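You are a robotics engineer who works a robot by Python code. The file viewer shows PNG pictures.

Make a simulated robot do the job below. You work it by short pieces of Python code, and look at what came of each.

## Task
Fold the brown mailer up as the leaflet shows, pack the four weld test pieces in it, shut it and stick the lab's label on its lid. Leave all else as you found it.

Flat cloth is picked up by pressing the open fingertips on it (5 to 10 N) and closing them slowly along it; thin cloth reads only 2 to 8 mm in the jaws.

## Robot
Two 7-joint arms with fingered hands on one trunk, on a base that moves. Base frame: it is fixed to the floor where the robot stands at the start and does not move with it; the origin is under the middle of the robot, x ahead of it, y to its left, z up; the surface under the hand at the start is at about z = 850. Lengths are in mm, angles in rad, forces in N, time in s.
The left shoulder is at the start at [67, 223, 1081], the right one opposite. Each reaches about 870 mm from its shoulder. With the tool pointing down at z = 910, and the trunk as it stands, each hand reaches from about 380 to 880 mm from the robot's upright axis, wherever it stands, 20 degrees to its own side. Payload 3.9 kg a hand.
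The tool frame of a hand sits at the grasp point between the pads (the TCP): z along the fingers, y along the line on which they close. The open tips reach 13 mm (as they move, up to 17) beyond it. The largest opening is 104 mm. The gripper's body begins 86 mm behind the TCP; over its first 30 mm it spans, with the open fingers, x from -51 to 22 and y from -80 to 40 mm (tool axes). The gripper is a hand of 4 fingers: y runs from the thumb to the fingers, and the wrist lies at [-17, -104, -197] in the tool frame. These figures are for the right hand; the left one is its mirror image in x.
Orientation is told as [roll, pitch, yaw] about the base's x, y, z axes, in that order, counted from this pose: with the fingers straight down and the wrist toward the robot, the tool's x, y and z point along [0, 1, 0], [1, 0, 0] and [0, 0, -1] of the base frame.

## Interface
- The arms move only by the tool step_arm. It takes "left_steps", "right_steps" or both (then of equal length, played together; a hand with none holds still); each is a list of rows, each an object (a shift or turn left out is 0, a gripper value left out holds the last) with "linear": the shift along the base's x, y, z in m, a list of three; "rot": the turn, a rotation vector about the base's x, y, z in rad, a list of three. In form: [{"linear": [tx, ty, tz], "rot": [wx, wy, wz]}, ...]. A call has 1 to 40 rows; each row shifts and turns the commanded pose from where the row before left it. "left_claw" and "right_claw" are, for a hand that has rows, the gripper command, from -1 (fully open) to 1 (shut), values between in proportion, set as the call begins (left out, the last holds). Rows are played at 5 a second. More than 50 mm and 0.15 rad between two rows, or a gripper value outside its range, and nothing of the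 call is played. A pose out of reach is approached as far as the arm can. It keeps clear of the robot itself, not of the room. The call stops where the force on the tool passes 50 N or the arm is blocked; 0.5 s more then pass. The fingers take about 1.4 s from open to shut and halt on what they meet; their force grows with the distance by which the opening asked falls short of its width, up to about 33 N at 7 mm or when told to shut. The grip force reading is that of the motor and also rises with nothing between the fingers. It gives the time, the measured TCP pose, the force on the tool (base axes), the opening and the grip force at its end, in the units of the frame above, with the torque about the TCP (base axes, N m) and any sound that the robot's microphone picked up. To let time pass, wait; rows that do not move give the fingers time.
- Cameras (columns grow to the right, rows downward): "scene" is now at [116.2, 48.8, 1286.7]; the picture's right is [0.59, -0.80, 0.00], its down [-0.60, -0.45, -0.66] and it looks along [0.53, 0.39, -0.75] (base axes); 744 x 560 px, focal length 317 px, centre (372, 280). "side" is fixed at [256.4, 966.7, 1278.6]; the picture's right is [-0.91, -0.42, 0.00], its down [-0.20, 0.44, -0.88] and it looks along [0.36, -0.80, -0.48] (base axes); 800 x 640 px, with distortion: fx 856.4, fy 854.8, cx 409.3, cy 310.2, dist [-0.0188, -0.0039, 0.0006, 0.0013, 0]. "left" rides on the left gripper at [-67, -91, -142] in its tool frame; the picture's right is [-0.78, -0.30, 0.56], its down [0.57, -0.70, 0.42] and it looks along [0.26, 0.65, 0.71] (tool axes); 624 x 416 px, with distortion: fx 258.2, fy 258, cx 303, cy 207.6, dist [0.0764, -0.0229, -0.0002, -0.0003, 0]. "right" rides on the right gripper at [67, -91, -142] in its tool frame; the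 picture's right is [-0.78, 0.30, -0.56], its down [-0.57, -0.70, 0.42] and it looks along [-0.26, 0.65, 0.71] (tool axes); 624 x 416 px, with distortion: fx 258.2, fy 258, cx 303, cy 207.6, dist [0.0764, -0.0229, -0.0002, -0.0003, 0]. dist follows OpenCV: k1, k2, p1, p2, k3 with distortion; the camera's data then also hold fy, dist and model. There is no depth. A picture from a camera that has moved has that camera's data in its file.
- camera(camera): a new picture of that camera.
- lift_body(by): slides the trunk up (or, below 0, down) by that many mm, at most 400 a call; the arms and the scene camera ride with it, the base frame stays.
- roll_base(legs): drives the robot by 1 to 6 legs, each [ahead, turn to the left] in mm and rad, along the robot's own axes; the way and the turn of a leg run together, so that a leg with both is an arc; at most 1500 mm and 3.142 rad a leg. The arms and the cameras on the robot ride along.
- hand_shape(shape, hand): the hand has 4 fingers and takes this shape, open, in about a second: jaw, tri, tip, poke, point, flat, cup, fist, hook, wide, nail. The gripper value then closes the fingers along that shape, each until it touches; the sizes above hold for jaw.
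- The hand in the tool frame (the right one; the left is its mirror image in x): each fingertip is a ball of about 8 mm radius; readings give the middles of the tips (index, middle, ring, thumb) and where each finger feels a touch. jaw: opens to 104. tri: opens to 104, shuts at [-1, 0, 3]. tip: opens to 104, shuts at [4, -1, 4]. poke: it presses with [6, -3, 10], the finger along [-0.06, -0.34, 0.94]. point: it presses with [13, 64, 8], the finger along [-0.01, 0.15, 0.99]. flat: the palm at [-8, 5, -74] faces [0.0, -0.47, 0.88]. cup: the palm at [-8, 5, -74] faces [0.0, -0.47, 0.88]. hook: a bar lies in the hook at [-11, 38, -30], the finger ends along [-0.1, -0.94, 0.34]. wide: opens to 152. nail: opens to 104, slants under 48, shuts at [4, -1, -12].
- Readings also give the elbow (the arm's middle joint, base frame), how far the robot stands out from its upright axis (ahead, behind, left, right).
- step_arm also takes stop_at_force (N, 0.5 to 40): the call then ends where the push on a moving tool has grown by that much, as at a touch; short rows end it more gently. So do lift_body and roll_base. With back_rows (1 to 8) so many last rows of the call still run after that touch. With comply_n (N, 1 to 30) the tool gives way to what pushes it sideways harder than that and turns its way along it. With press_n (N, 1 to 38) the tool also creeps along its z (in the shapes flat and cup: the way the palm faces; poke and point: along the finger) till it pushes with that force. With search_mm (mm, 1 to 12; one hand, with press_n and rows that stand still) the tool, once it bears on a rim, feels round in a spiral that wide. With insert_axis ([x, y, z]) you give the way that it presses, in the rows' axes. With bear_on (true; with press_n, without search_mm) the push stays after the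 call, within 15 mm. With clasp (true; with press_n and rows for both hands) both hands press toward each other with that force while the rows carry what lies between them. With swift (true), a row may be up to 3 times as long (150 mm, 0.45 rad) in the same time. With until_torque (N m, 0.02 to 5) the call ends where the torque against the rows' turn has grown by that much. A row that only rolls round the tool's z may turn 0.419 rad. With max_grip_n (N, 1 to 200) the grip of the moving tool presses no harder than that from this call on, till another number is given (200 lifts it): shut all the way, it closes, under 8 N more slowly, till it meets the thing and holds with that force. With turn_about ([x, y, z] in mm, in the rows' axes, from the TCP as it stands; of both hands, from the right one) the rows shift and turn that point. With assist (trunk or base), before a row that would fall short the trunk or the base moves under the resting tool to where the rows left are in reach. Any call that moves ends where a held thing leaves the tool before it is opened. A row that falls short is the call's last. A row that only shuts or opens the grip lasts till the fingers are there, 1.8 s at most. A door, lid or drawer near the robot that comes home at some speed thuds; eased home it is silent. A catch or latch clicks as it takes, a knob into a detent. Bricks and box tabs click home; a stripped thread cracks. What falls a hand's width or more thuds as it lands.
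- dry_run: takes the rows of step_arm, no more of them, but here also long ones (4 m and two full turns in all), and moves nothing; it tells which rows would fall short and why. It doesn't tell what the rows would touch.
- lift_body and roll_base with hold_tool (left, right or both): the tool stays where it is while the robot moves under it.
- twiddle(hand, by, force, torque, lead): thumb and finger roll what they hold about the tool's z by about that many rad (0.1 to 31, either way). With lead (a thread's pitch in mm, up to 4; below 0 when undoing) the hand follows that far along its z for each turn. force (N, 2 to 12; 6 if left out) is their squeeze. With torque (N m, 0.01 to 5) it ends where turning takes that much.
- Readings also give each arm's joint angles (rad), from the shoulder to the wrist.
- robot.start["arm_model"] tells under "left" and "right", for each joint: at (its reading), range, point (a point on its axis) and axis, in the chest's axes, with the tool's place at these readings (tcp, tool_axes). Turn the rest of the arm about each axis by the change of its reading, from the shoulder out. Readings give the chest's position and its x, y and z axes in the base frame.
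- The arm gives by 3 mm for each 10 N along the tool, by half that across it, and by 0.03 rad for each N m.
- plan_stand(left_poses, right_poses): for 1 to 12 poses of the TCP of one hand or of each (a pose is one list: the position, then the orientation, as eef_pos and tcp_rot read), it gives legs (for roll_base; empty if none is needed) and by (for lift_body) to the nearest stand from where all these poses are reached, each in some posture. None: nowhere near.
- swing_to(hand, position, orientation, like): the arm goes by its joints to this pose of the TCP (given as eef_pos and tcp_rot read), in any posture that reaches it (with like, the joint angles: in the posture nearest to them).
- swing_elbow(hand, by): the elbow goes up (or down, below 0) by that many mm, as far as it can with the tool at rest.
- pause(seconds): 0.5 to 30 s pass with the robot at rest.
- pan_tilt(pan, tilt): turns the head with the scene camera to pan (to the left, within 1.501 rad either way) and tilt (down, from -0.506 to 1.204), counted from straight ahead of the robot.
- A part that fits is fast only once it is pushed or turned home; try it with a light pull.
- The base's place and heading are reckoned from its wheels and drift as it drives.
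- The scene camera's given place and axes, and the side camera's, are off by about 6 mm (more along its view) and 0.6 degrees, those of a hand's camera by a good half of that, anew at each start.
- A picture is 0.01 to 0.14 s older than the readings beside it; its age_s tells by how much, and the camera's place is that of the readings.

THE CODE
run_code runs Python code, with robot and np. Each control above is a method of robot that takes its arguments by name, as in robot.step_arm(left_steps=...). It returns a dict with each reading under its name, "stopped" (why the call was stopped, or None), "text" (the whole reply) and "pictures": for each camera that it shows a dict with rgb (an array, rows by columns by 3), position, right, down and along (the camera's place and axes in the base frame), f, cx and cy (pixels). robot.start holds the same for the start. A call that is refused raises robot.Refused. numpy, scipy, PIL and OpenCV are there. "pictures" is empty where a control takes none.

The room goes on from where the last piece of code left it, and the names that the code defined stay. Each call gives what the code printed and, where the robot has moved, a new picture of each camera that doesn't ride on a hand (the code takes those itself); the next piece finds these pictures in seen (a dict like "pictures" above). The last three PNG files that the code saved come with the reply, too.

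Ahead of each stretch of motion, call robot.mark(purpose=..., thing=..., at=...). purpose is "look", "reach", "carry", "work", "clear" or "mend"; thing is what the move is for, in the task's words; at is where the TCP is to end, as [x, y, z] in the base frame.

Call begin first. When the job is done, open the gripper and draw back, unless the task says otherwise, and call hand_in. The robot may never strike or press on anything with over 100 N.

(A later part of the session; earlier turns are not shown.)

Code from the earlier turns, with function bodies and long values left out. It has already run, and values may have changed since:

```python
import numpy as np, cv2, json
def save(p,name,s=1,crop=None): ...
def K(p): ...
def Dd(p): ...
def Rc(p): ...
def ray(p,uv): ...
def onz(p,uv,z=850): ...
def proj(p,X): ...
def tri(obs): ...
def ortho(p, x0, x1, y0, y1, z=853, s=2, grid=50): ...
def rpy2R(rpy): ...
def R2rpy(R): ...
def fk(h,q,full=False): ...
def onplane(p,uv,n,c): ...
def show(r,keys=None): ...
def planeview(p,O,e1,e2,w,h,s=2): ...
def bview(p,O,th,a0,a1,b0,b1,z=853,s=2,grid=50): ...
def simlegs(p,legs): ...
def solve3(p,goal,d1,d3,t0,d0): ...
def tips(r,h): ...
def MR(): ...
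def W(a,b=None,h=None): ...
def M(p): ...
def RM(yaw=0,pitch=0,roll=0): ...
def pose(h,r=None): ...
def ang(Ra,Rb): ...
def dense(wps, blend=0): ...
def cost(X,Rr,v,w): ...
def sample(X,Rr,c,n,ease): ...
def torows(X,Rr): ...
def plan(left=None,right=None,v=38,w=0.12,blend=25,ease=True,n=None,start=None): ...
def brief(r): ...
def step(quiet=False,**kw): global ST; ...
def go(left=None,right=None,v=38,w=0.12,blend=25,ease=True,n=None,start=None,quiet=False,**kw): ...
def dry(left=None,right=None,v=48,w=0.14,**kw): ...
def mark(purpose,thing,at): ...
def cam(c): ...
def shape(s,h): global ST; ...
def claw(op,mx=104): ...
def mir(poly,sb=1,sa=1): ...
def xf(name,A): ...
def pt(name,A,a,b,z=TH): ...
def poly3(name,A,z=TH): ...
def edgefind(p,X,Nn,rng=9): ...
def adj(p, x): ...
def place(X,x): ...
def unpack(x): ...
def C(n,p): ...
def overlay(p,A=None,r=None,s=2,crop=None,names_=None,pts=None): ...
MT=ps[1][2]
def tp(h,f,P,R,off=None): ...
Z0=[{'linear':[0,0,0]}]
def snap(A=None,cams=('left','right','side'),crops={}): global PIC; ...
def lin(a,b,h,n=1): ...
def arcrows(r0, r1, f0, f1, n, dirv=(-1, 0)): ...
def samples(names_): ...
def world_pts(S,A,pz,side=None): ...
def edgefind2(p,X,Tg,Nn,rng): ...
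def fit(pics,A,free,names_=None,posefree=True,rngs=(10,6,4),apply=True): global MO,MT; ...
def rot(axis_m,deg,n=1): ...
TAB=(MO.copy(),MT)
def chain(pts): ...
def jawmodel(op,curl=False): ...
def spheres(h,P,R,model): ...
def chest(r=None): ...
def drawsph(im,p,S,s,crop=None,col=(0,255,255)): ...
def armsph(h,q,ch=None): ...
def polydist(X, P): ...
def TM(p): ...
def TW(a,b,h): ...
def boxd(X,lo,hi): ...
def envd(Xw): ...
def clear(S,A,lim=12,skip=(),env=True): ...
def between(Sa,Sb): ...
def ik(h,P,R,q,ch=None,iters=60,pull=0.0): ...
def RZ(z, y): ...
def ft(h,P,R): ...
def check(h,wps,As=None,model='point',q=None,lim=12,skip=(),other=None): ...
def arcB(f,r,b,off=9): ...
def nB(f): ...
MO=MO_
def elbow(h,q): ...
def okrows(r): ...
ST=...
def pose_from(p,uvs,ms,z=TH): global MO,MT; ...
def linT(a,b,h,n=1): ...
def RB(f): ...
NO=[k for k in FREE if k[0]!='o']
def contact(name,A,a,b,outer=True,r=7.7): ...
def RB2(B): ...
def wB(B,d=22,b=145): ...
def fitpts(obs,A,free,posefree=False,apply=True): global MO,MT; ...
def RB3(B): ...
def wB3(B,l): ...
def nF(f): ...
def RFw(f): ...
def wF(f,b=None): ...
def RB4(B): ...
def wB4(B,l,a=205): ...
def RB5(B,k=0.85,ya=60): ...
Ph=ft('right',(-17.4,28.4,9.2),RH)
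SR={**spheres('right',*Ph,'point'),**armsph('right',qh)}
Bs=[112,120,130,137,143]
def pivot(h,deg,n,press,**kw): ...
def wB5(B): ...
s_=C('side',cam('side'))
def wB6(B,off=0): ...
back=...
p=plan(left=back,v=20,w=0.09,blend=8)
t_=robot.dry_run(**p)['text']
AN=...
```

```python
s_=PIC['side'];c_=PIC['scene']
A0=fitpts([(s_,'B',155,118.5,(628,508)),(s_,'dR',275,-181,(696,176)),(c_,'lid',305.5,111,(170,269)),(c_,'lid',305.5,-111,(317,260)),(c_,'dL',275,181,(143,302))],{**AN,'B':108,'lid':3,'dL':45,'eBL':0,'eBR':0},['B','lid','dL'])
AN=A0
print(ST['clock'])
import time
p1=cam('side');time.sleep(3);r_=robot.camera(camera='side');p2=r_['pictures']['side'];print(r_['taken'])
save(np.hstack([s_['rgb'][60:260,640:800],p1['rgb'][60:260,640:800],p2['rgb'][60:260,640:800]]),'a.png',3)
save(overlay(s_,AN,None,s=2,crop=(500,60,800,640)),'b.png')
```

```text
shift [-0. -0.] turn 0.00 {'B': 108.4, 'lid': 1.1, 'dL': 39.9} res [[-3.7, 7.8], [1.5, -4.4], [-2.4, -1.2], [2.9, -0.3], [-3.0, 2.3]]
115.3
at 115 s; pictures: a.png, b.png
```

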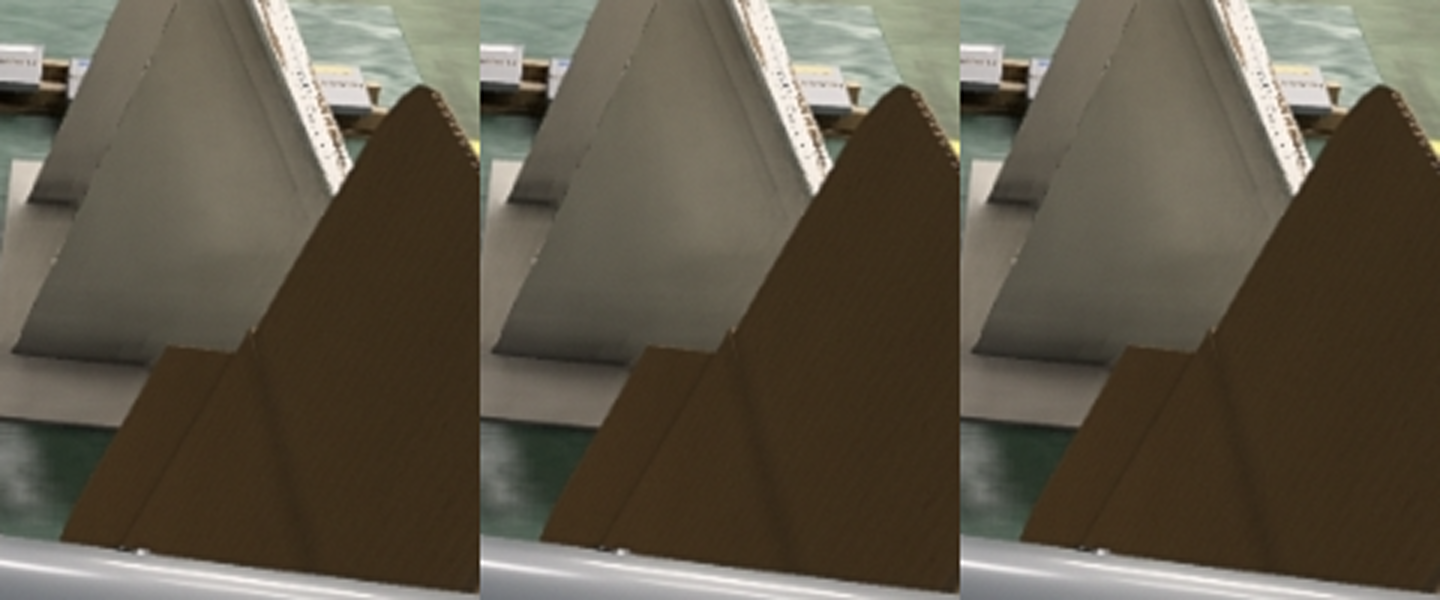

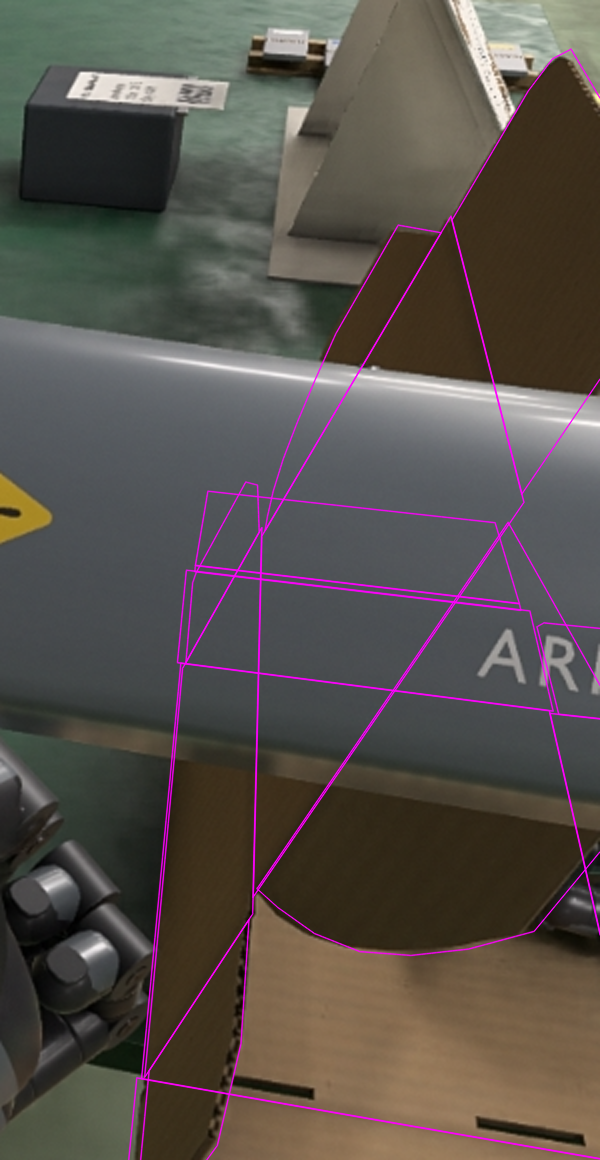

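```python
def RFw(f):
    y=np.interp(f,[0,130],[22,42]);return RZ(np.array([0.1,-1,0])+np.interp(f,[0,60],[0.3,0.27])*nF(f),(np.cos(np.radians(y)),0,-np.sin(np.radians(y))))
wl=[ft('left',(112,235,105),RB5(100,0.5,58)),ft('left',(0,255,105),RFw(80)),ft('left',(-65,215,75),RFw(20))]
check('left',wl,AN,lim=25)
mark('reach','front wall of the brown mailer',wl[-1][0])
r=go(left=wl,quiet=True);assert okrows(r),r['text']
mark('work','brown mailer',np.array(ST['right_eef_pos'])+TW(105,-22,0)-TAB[0])
step(right_steps=linT(5,-1,0)+linT(9.5,-2,0,10)+linT(5,-1,0)+Z0,press_n=16,bear_on=True,insert_axis=[0,0,-1])
snap(cams=('right','scene'))
```

```text
0 ikerr 0 [0.37, 1.28, -0.26, 1.08, 2.22, -1.77, 0.74] [] 
1 ikerr 0 [-1.1, 1.15, 0.58, 1.9, 2.84, -0.81, 0.32] [] 
2 ikerr 0 [-0.93, 0.89, 0.38, 1.73, 2.83, -1.18, 0.06] [] 
stopped: None | t 121.6 | chest z 1235.8
left M [-127.3  208.6   89.6] ypr [   3.3   26.1 -106.8] F [ 0.2  0.1 -0.5] T [0.0, 0.0, -0.03] op 0.0 g 0.1 point
    tips [[-66.6, 215.9, 73.4], [-148.2, 258.0, 68.7], [-158.5, 257.5, 52.6], [-98.2, 240.3, 85.1]] q [-0.82, 0.56, 0.56, 1.79, 2.45, -1.32, 0.33]
right M [ 25.6 -16.3 -12.6] ypr [  8.4 -18.7   0.1] F [-5.6  1.9 14.2] T [0.47, -0.86, 0.19] op 0.0 g 0.0 point
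    tips [[84.4, 5.9, 9.4], [3.0, -30.7, 38.3], [1.1, -49.8, 41.7], [43.0, 4.0, 22.1]] q [0.17, -0.06, -1.17, 1.5, -0.75, -1.14, 1.19]
  * right_still pressing with 16
  * right_touch [[13.3, 62.0, 3.7], None, None, None]
  * right joints allow a turn about the tool's z of [0.0, -3.491]
at 122 s; pictures: scene, side, right.png, scene.png
```

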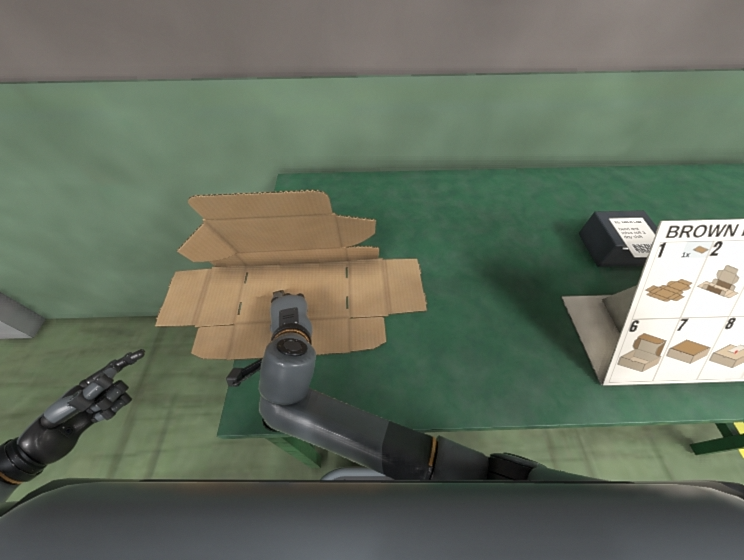

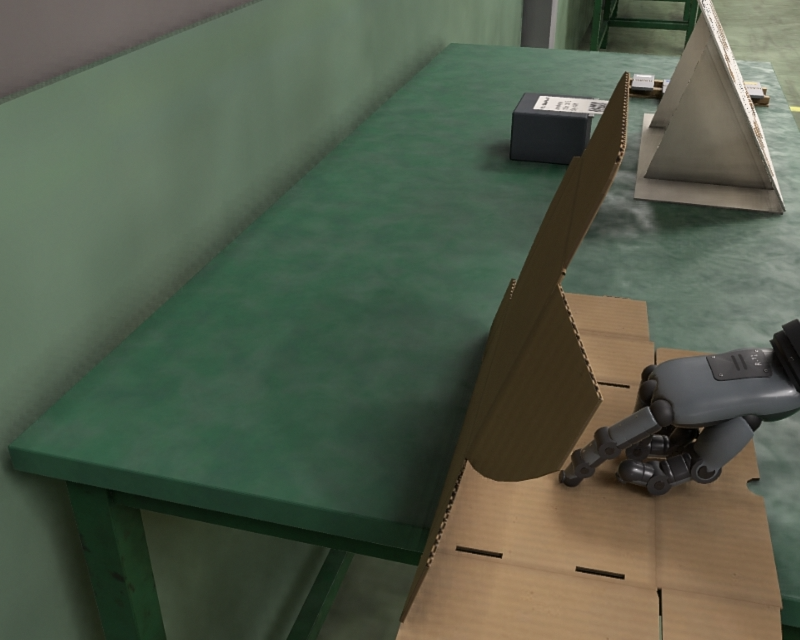

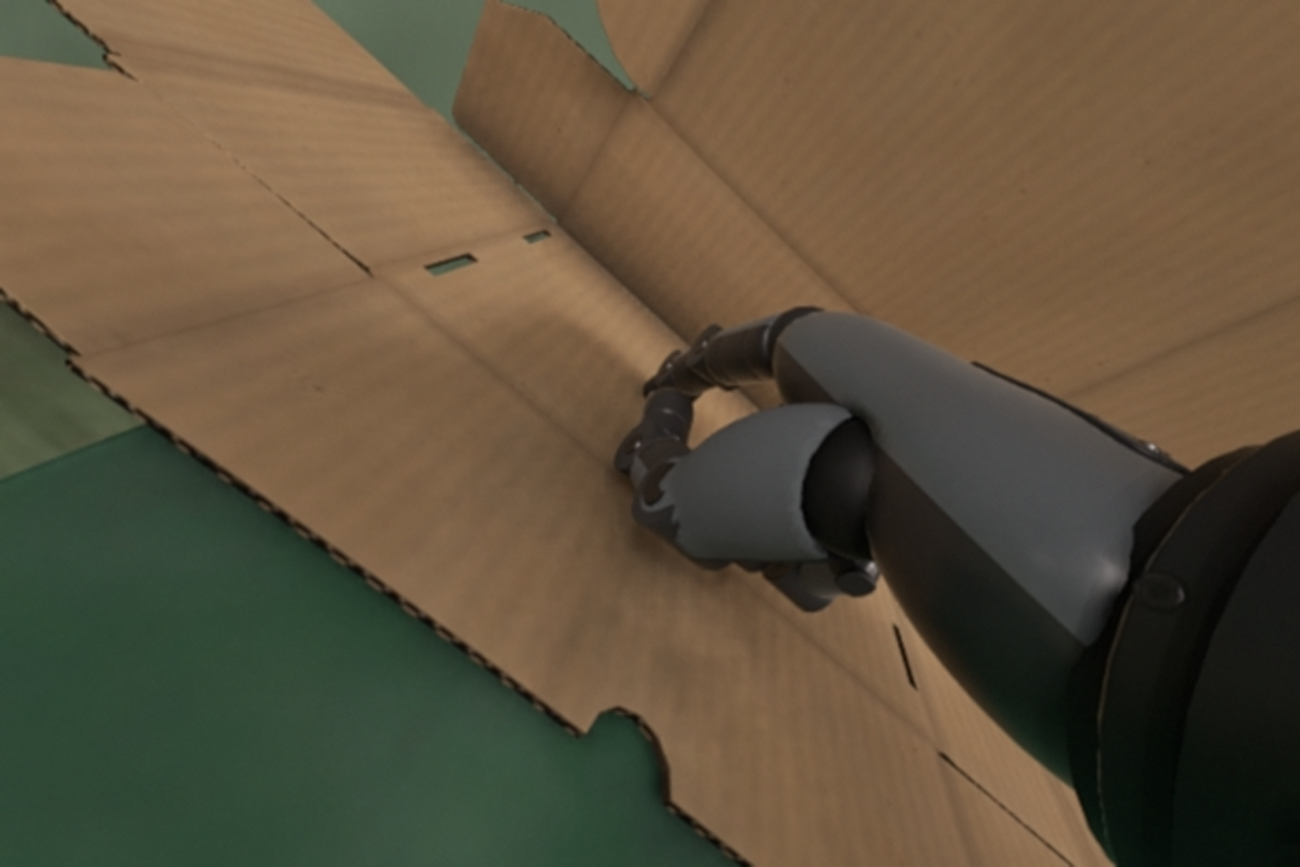

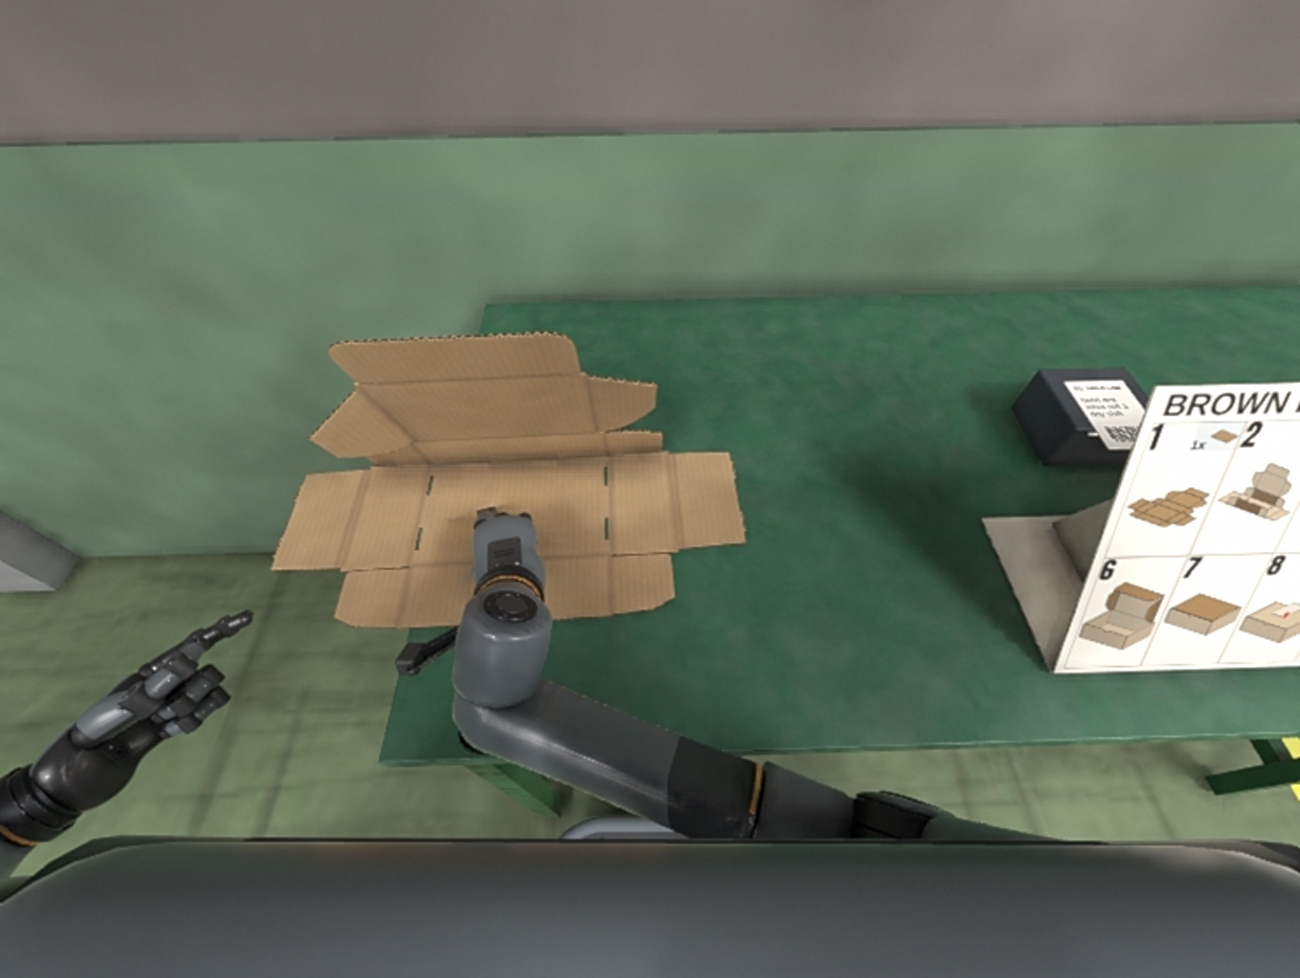

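```python
s_=C('side',cam('side'));c_=PIC['scene']
pose_from(s_,[(479,552),(600,573)],[(40.5,115),(-40.5,115)])
AN=fit([s_,c_,PIC['right']],AN,['B','lid','dL','F'],NO,rngs=(8,5,3))
print(TM(MO),np.degrees(MT-TAB[1]),'right tip',M(tips(ST,'right')[0]),'edge',M(TW(-200,267,0)),M(TW(0,266,0)))
RH2=RM(75,-10);Ph=ft('right',(20,22,9.7),RH2)
qh=check('right',[Ph,Ph],[{**AN,'B':90},{**AN,'B':92,'F':132}],lim=15,skip=('tip','index'))
SR={**spheres('right',*Ph,'point'),**armsph('right',qh)}
def wF(f): return ft('left',contact('F',{'F':f},-143,np.interp(f,[10,45],[113,92])),RFw(f))
over=[ft('left',(-175,170,20),RFw(0)),ft('left',(-172,125,-15),RFw(0)),ft('left',(-146,114,-13),RFw(0))]
ff=[2,15,30,50,70,90,110,122,132]
check('left',over+[wF(f) for f in ff],[AN]*3+[{**AN,'F':f} for f in ff],other=SR,lim=10)
print(robot.dry_run(**plan(left=over+[wF(f) for f in ff],blend=0))['text'][:300])
print(robot.dry_run(**plan(right=[Ph]))['text'][:300])
```

```text
shift [0.8 0. ] turn 0.17 {'B': np.float64(105.1), 'lid': np.float64(6.0), 'dL': np.float64(36.6), 'F': np.float64(1.2)} [(76, 0.19), (179, 0.34), (34, 0.31)]
[-48.6 165.    0. ] 1.023427671801241 right tip [-15.3  27.3   9.4] edge [-149.5  104.7    0. ] [ 50.4 100.1   0. ]
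0 ikerr 0 [0.96, 0.46, -1.26, 1.53, 1.24, -0.62, -0.25] [('ring', 'B', 12), ('palm', 'lid', 13), ('ring', 'lid', 14), ('palm', 'B', 15)] 
1 ikerr 0 [0.96, 0.46, -1.26, 1.53, 1.24, -0.62, -0.25] [('thumb', 'F', 5), ('palm', 'lid', 9), ('ring', 'B', 10), ('ring', 'lid', 10), ('palm', 'B', 12)] 
0 ikerr 1 [-0.74, 0.46, 0.41, 1.71, 2.38, -1.37, 0.14] [] (230, 'tip', 'tip')
1 ikerr 0 [-0.7, 0.4, 0.31, 1.7, 2.31, -1.32, 0.07] [] (204, 'tip', 'tip')
2 ikerr 0 [-0.66, 0.4, 0.28, 1.71, 2.28, -1.26, 0.1] [('tip', 'table', 5), ('tip', 'F', 7), ('tip', 'eFL', 7), ('index', 'F', 9), ('index', 'eFL', 9)] (176, 'tip', 'tip')
3 ikerr 0 [-0.67, 0.4, 0.28, 1.75, 2.28, -1.24, 0.13] [('tip', 'F', 0), ('tip', 'eFL', 1), ('index', 'F', 2), ('index', 'eFL', 2), ('tip', 'table', 4)] (172, 'tip', 'tip')
4 ikerr 0 [-0.76, 0.4, 0.28, 1.89, 2.26, -1.12, 0.21] [('tip', 'F', 0), ('index', 'F', 2), ('index', 'eFL', 2), ('tip', 'eFL', 3), ('tip', 'table', 5)] (170, 'tip', 'tip')
5 ikerr 0 [-0.84, 0.42, 0.26, 2.05, 2.22, -0.98, 0.31] [('tip', 'F', 0), ('index', 'F', 2), ('index', 'eFL', 4), ('ring', 'table', 9), ('tip', 'eFL', 10)] (162, 'tip', 'index')
6 ikerr 0 [-0.91, 0.5, 0.23, 2.23, 2.11, -0.77, 0.49] [('tip', 'F', 0), ('index', 'F', 3), ('index', 'eFL', 8)] (147, 'tip', 'index')
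7 ikerr 0 [-0.93, 0.65, 0.21, 2.36, 1.97, -0.57, 0.72] [('tip', 'F', 0), ('index', 'F', 3), ('index', 'eFL', 9)] (133, 'tip', 'index')
8 ikerr 0 [-0.92, 0.9, 0.16, 2.43, 1.76, -0.35, 1.05] [('tip', 'F', 0), ('index', 'F', 3), ('index', 'eFL', 10)] (117, 'tip', 'index')
9 ikerr 0 [-0.86, 1.15, 0.06, 2.43, 1.33, -0.18, 1.56] [('tip', 'F', 0), ('index', 'F', 3), ('index', 'eFL', 10)] (100, 'tip', 'index')
10 ikerr 0 [-0.78, 1.11, 0.04, 2.41, 1.23, -0.29, 1.65] [('tip', 'F', 0), ('index', 'F', 4)] (91, 'tip', 'index')
11 ikerr 0 [-0.72, 1.14, 0.02, 2.38, 1.22, -0.34, 1.67] [('tip', 'F', 0), ('index', 'F', 4)] (83, 'tip', 'index')
every row is in reach
left fingertips at the last pose, as now bent (base frame): [[314.0, 521.0, 907.0], [231.0, 534.0, 944.0], [214.0, 534.0, 932.0], [286.0, 530.0, 936.0]]
every row is in reach
right fingertips at the last pose, as now bent (base frame): [[390.0, 462.0, 847.0], [408.0, 383.0, 892.0], [426.0, 378.0, 897.0], [382.0, 425.0, 867.0]]
at 122 s; pictures: scene, side
```

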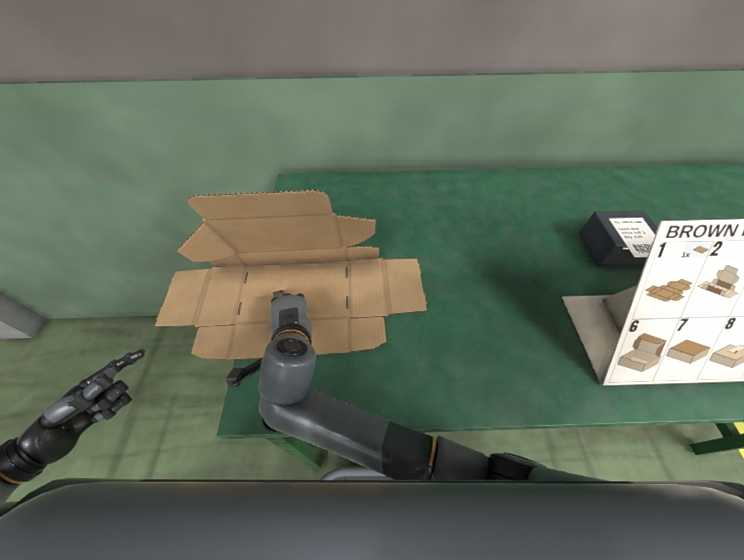

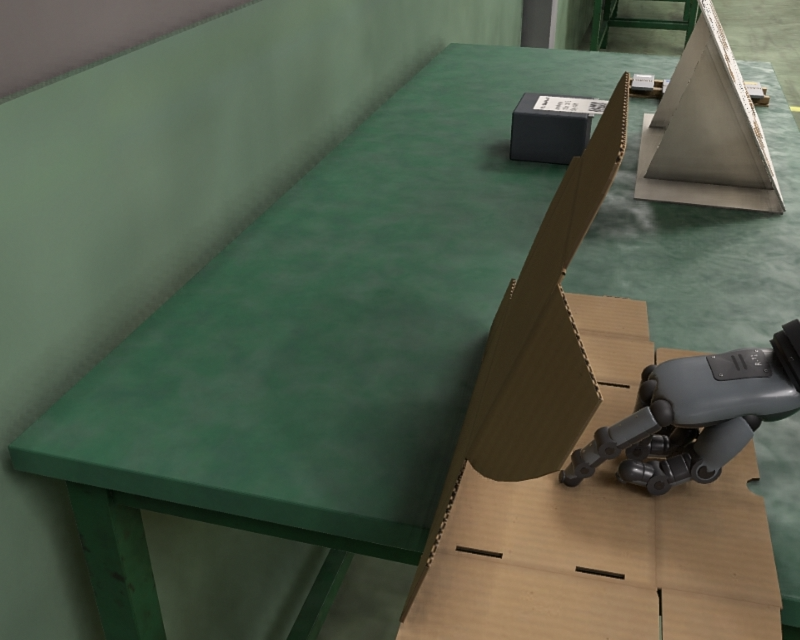

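```python
def cmdpose(h,k=0.8):
    P,R=pose(h);F=np.array(ST[h+'_ft_force']);T=np.array(ST[h+'_torque'])
    return P-np.array([0.25*F[0],0.25*F[1],k*F[2]]),R
def wF(f): return ft('left',contact('F',{'F':f},-143,np.interp(f,[12,45],[117,92])),RFw(f))
over=[ft('left',(-175,170,20),RFw(0)),ft('left',(-172,128,-15),RFw(0))]
mark('reach','front wall of the brown mailer',over[-1][0])
R1_=RM(35,-12)
r=go(left=over,right=[ft('right',(-15,27,28),RM(10,-17)),ft('right',(16,23,26),R1_),ft('right',(22,22,15),R1_)],start={'right':cmdpose('right')},v=25,blend=6)
assert okrows(r)
step(right_steps=Z0*3,press_n=16,bear_on=True,insert_axis=[0,0,-1],quiet=True)
pivot('right',41,6,16)
snap(AN,cams=('side',))
```

```text
stopped: None | t 124.2 | chest z 1236.5
left M [-235.   127.7   -1.6] ypr [  -1.    21.8 -108. ] F [ 0.5 -0.3  0.5] T [0.01, -0.01, 0.01] op 0.0 g 0.1 point
    tips [[-172.9, 130.7, -13.2], [-251.0, 177.9, -24.8], [-260.1, 177.8, -41.6], [-203.6, 157.4, -4.4]] q [-0.71, 0.39, 0.32, 1.7, 2.3, -1.32, 0.08]
right M [-18.4 -27.6   2.8] ypr [34.8 -9.7 -0.9] F [ 0.6 -0.  -0.4] T [0.01, 0.04, 0.0] op 96.1 g 0.0 point
    tips [[24.6, 18.3, 13.1], [-25.9, -45.1, 57.1], [-18.7, -62.6, 61.5], [-7.7, 1.6, 33.6]] q [0.52, 0.23, -1.12, 1.69, 0.04, -1.02, 0.74]
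  * left joints allow a turn about the tool's z of [1.222, -2.618]
  * right joints allow a turn about the tool's z of [0.698, -2.618]
stopped: None | t 126.7 | chest z 1235.3
left M [-234.5  126.4   -2.4] ypr [  -1.    21.7 -108. ] F [-0.4  0.6 -0.3] T [-0.01, 0.01, -0.03] op 0.0 g 0.0 point
    tips [[-172.4, 129.4, -13.8], [-250.4, 176.6, -25.6], [-259.5, 176.5, -42.5], [-203.1, 156.1, -5.1]] q [-0.71, 0.39, 0.32, 1.7, 2.3, -1.32, 0.08]
right M [ 23.  -45.1  -7.8] ypr [ 75.5 -12.3  -0.9] F [-0.3 -4.5 16.2] T [1.11, 0.14, 0.01] op 0.0 g 0.0 point
    tips [[25.6, 19.2, 6.7], [28.1, -65.6, 45.7], [45.1, -73.9, 50.2], [11.7, -17.4, 24.1]] q [0.94, 0.46, -1.25, 1.51, 1.26, -0.58, -0.32]
  * right_still pressing with 16
  * right_touch [[13.4, 64.2, 4.0], None, None, None]
  * right joints allow a turn about the tool's z of [1.745, -1.047]
at 127 s; pictures: scene, side, side.png
```

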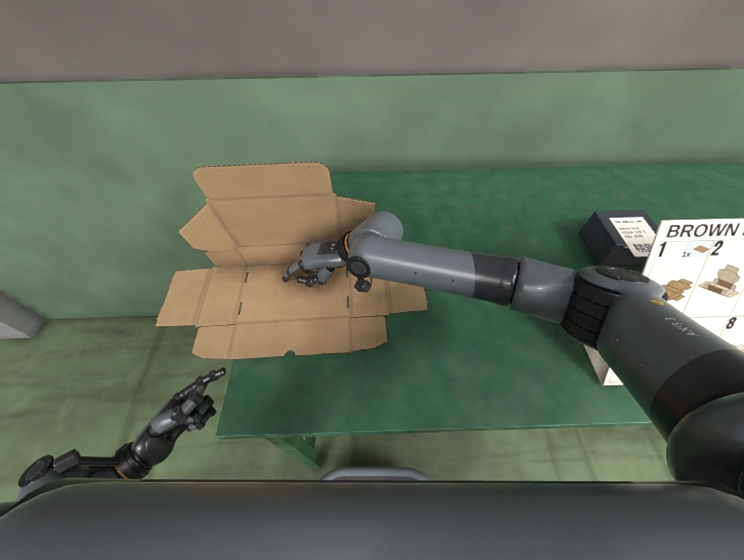

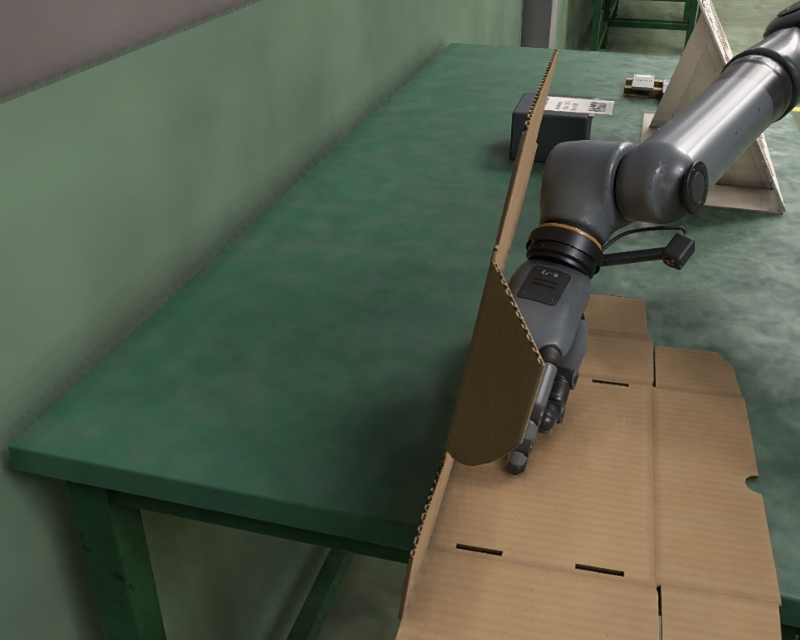

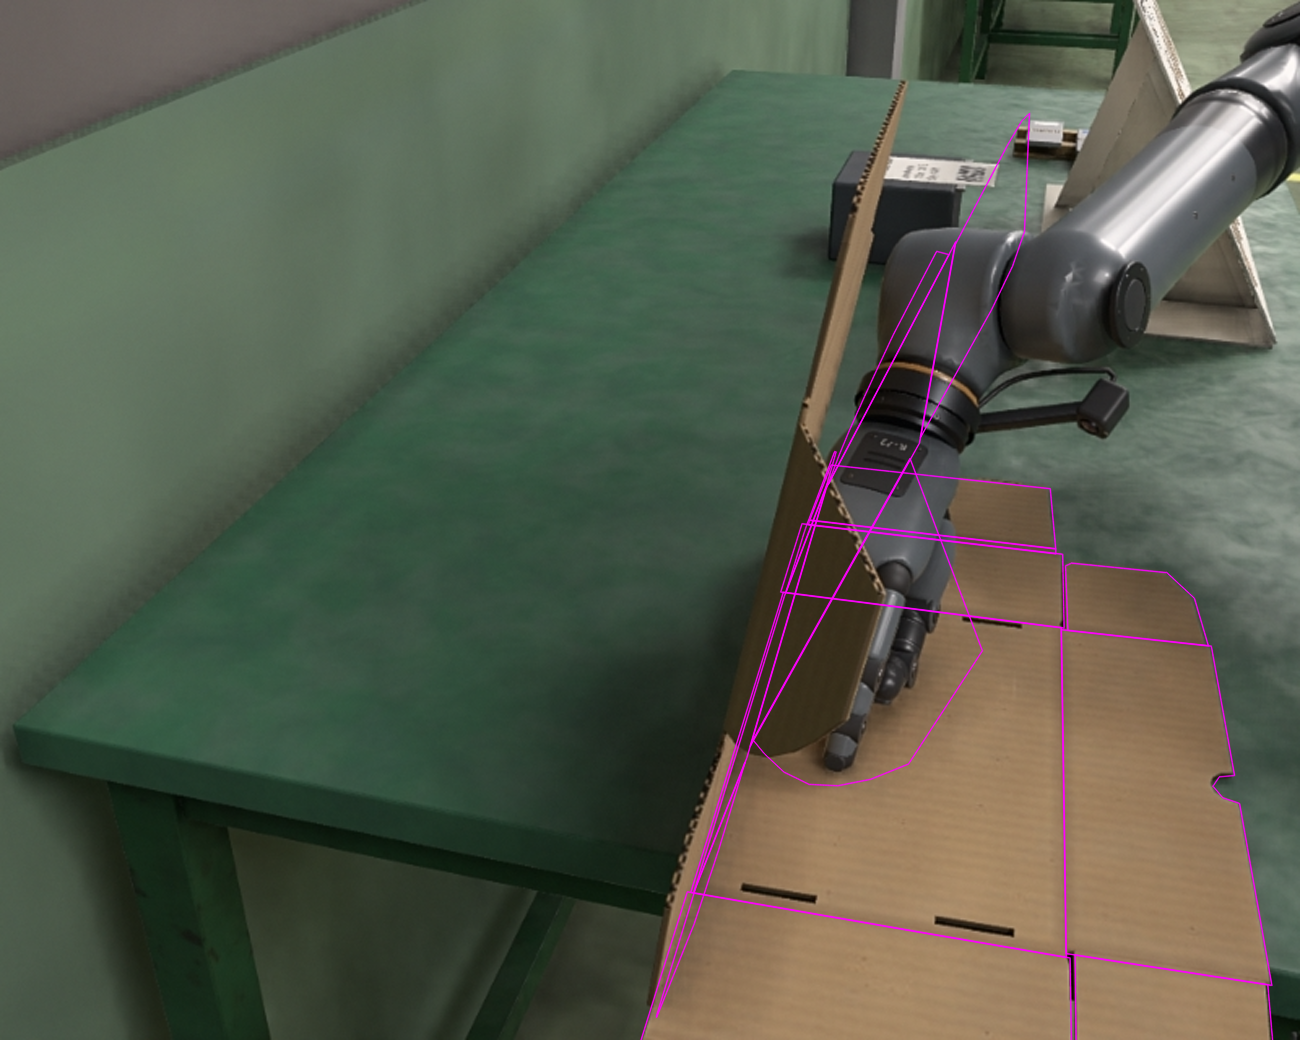

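```python
wl=[ft('left',(-146,118,-13),RFw(0))]+[wF(f) for f in(2,12,24,36,48,60,72,84,96,108,120,133)]
mark('work','front wall of the brown mailer',wl[-1][0])
r=go(left=wl,v=12,blend=3)
snap(cams=('side','right'))
AN=fit([PIC['side']],{**AN,'B':96,'lid':3,'F':127},['F','B','lid'],NO,rngs=(12,6,3))
save(overlay(PIC['side'],AN,ST,s=2,crop=(380,200,800,640)),'side.png')
```

```text
stopped: None | t 131.1 | chest z 1233.8
left M [-90.4  71.5  88.2] ypr [ 25.1  40.7 -76.9] F [-5.1  0.8  2.3] T [0.08, 0.11, 0.11] op 96.1 g 0.1 point
    tips [[-39.3, 92.3, 57.4], [-118.3, 121.5, 94.3], [-133.6, 124.9, 83.3], [-65.3, 106.8, 86.5]] q [-0.72, 1.13, 0.02, 2.38, 1.22, -0.36, 1.68]
right M [ 23.2 -43.   -3.8] ypr [ 75.3 -12.   -0.7] F [ 1.7 -0.7 14.3] T [0.83, 0.16, -0.11] op 95.9 g 0.1 point
    tips [[26.0, 18.7, 7.3], [28.5, -63.3, 49.7], [45.4, -71.6, 54.2], [12.1, -15.1, 28.0]] q [0.95, 0.46, -1.25, 1.51, 1.26, -0.59, -0.3]
  * left_touch [[-8.1, 69.0, 5.7], None, None, None]
  * right_still pressing with 16
  * right_touch [[13.2, 61.1, 5.3], None, None, None]
  * left joints allow a turn about the tool's z of [6.283, -2.618]
shift [ 2.7 -4. ] turn -1.46 {'F': np.float64(129.1), 'B': np.float64(95.8), 'lid': np.float64(2.0)} [(127, 0.28)]
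at 131 s; pictures: scene, side, right.png, side.png
```

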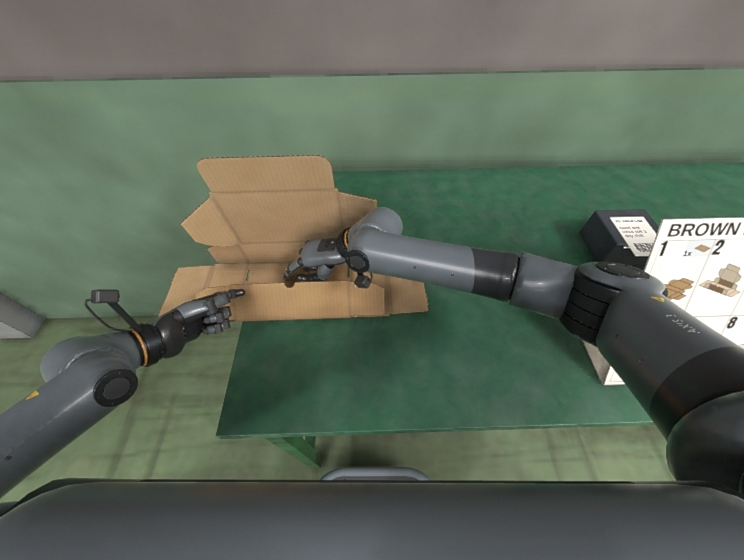

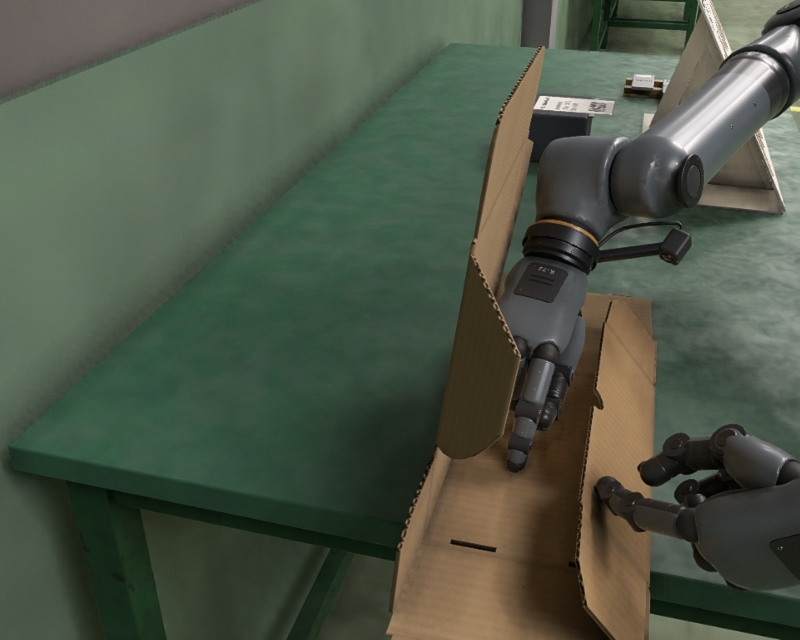

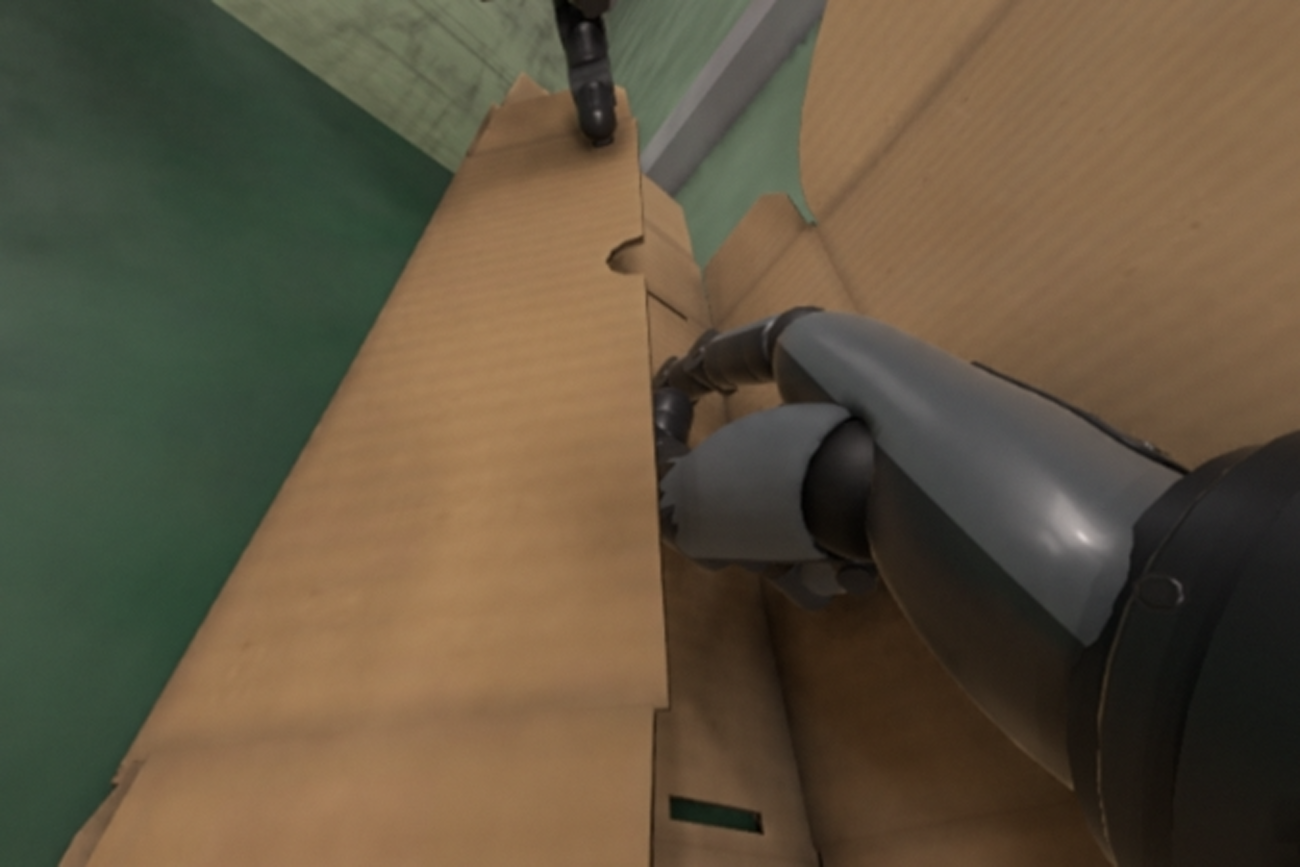

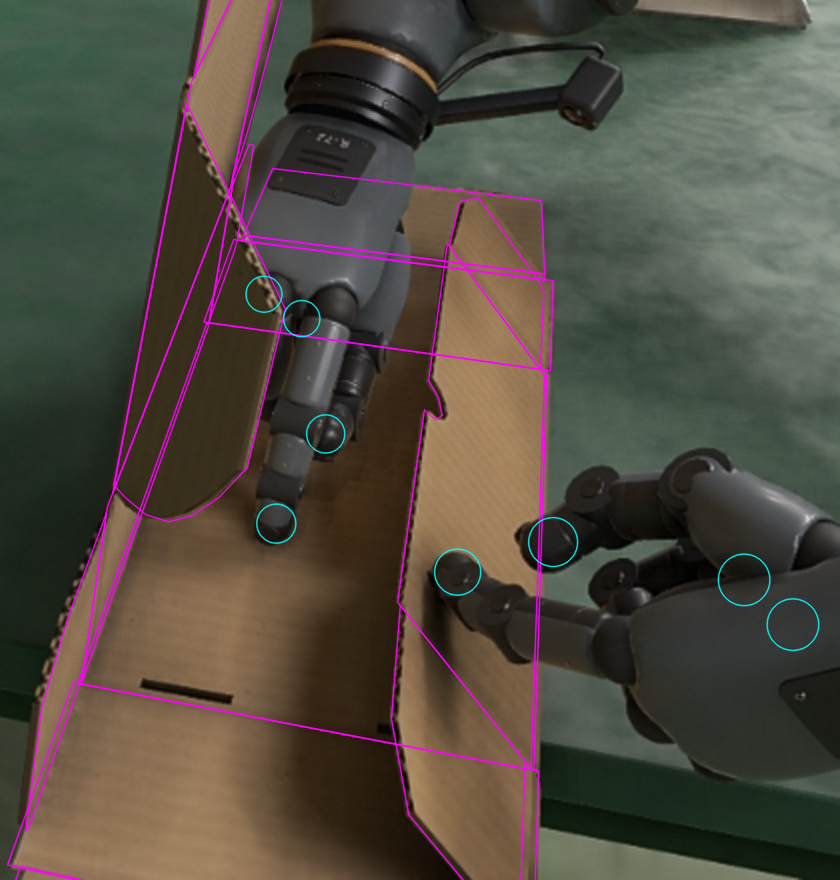

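```python
def RE(zx,zz=-0.55,ya=50): return RZ((zx,-1,zz),(np.cos(np.radians(ya)),0,-np.sin(np.radians(ya))))
wl=[wF(118),wF(100),wF(84),ft('left',(-102,125,60),RE(0.35,-0.3,40)),ft('left',(-103,172,50),RE(0.35))]
p=plan(left=wl,v=16,blend=6)
mark('clear','front wall of the brown mailer',wl[-1][0])
step(left_steps=Z0*6+p['left_steps'])
snap(cams=('side','right'))
AN=fit([PIC['side']],{**AN,'F':90},['F','B','lid'],NO,rngs=(16,8,3))
save(overlay(PIC['side'],AN,ST,s=2,crop=(380,200,800,640)),'side.png')
```

```text
stopped: None | t 135.4 | chest z 1233.3
left M [-148.2  141.6   79.7] ypr [ 43.1  37.4 -54.5] F [-0.2  0.1  0.6] T [0.02, 0.05, -0.01] op 0.2 g 0.1 point
    tips [[-101.8, 175.1, 49.6], [-177.4, 185.6, 102.8], [-194.1, 190.6, 94.9], [-125.3, 177.9, 85.2]] q [-1.03, 1.08, 0.32, 2.49, 1.07, -0.57, 1.71]
right M [ 22.5 -39.   -5.4] ypr [ 76.8 -12.4  -0.6] F [ 0.5 -3.  16.7] T [1.06, 0.22, -0.04] op 0.1 g 0.1 point
    tips [[23.6, 24.5, 7.4], [28.3, -59.5, 48.0], [45.5, -67.3, 52.4], [10.6, -11.7, 26.6]] q [0.94, 0.46, -1.24, 1.51, 1.28, -0.58, -0.32]
  * right_still pressing with 16
  * right_touch [[12.9, 61.8, 5.0], None, None, None]
  * left joints allow a turn about the tool's z of [6.283, -2.443]
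shift [-0.4  5.6] turn 0.04 {'F': np.float64(90.8), 'B': np.float64(95.9), 'lid': np.float64(1.7)} [(105, 0.19)]
at 135 s; pictures: scene, side, right.png, side.png
```

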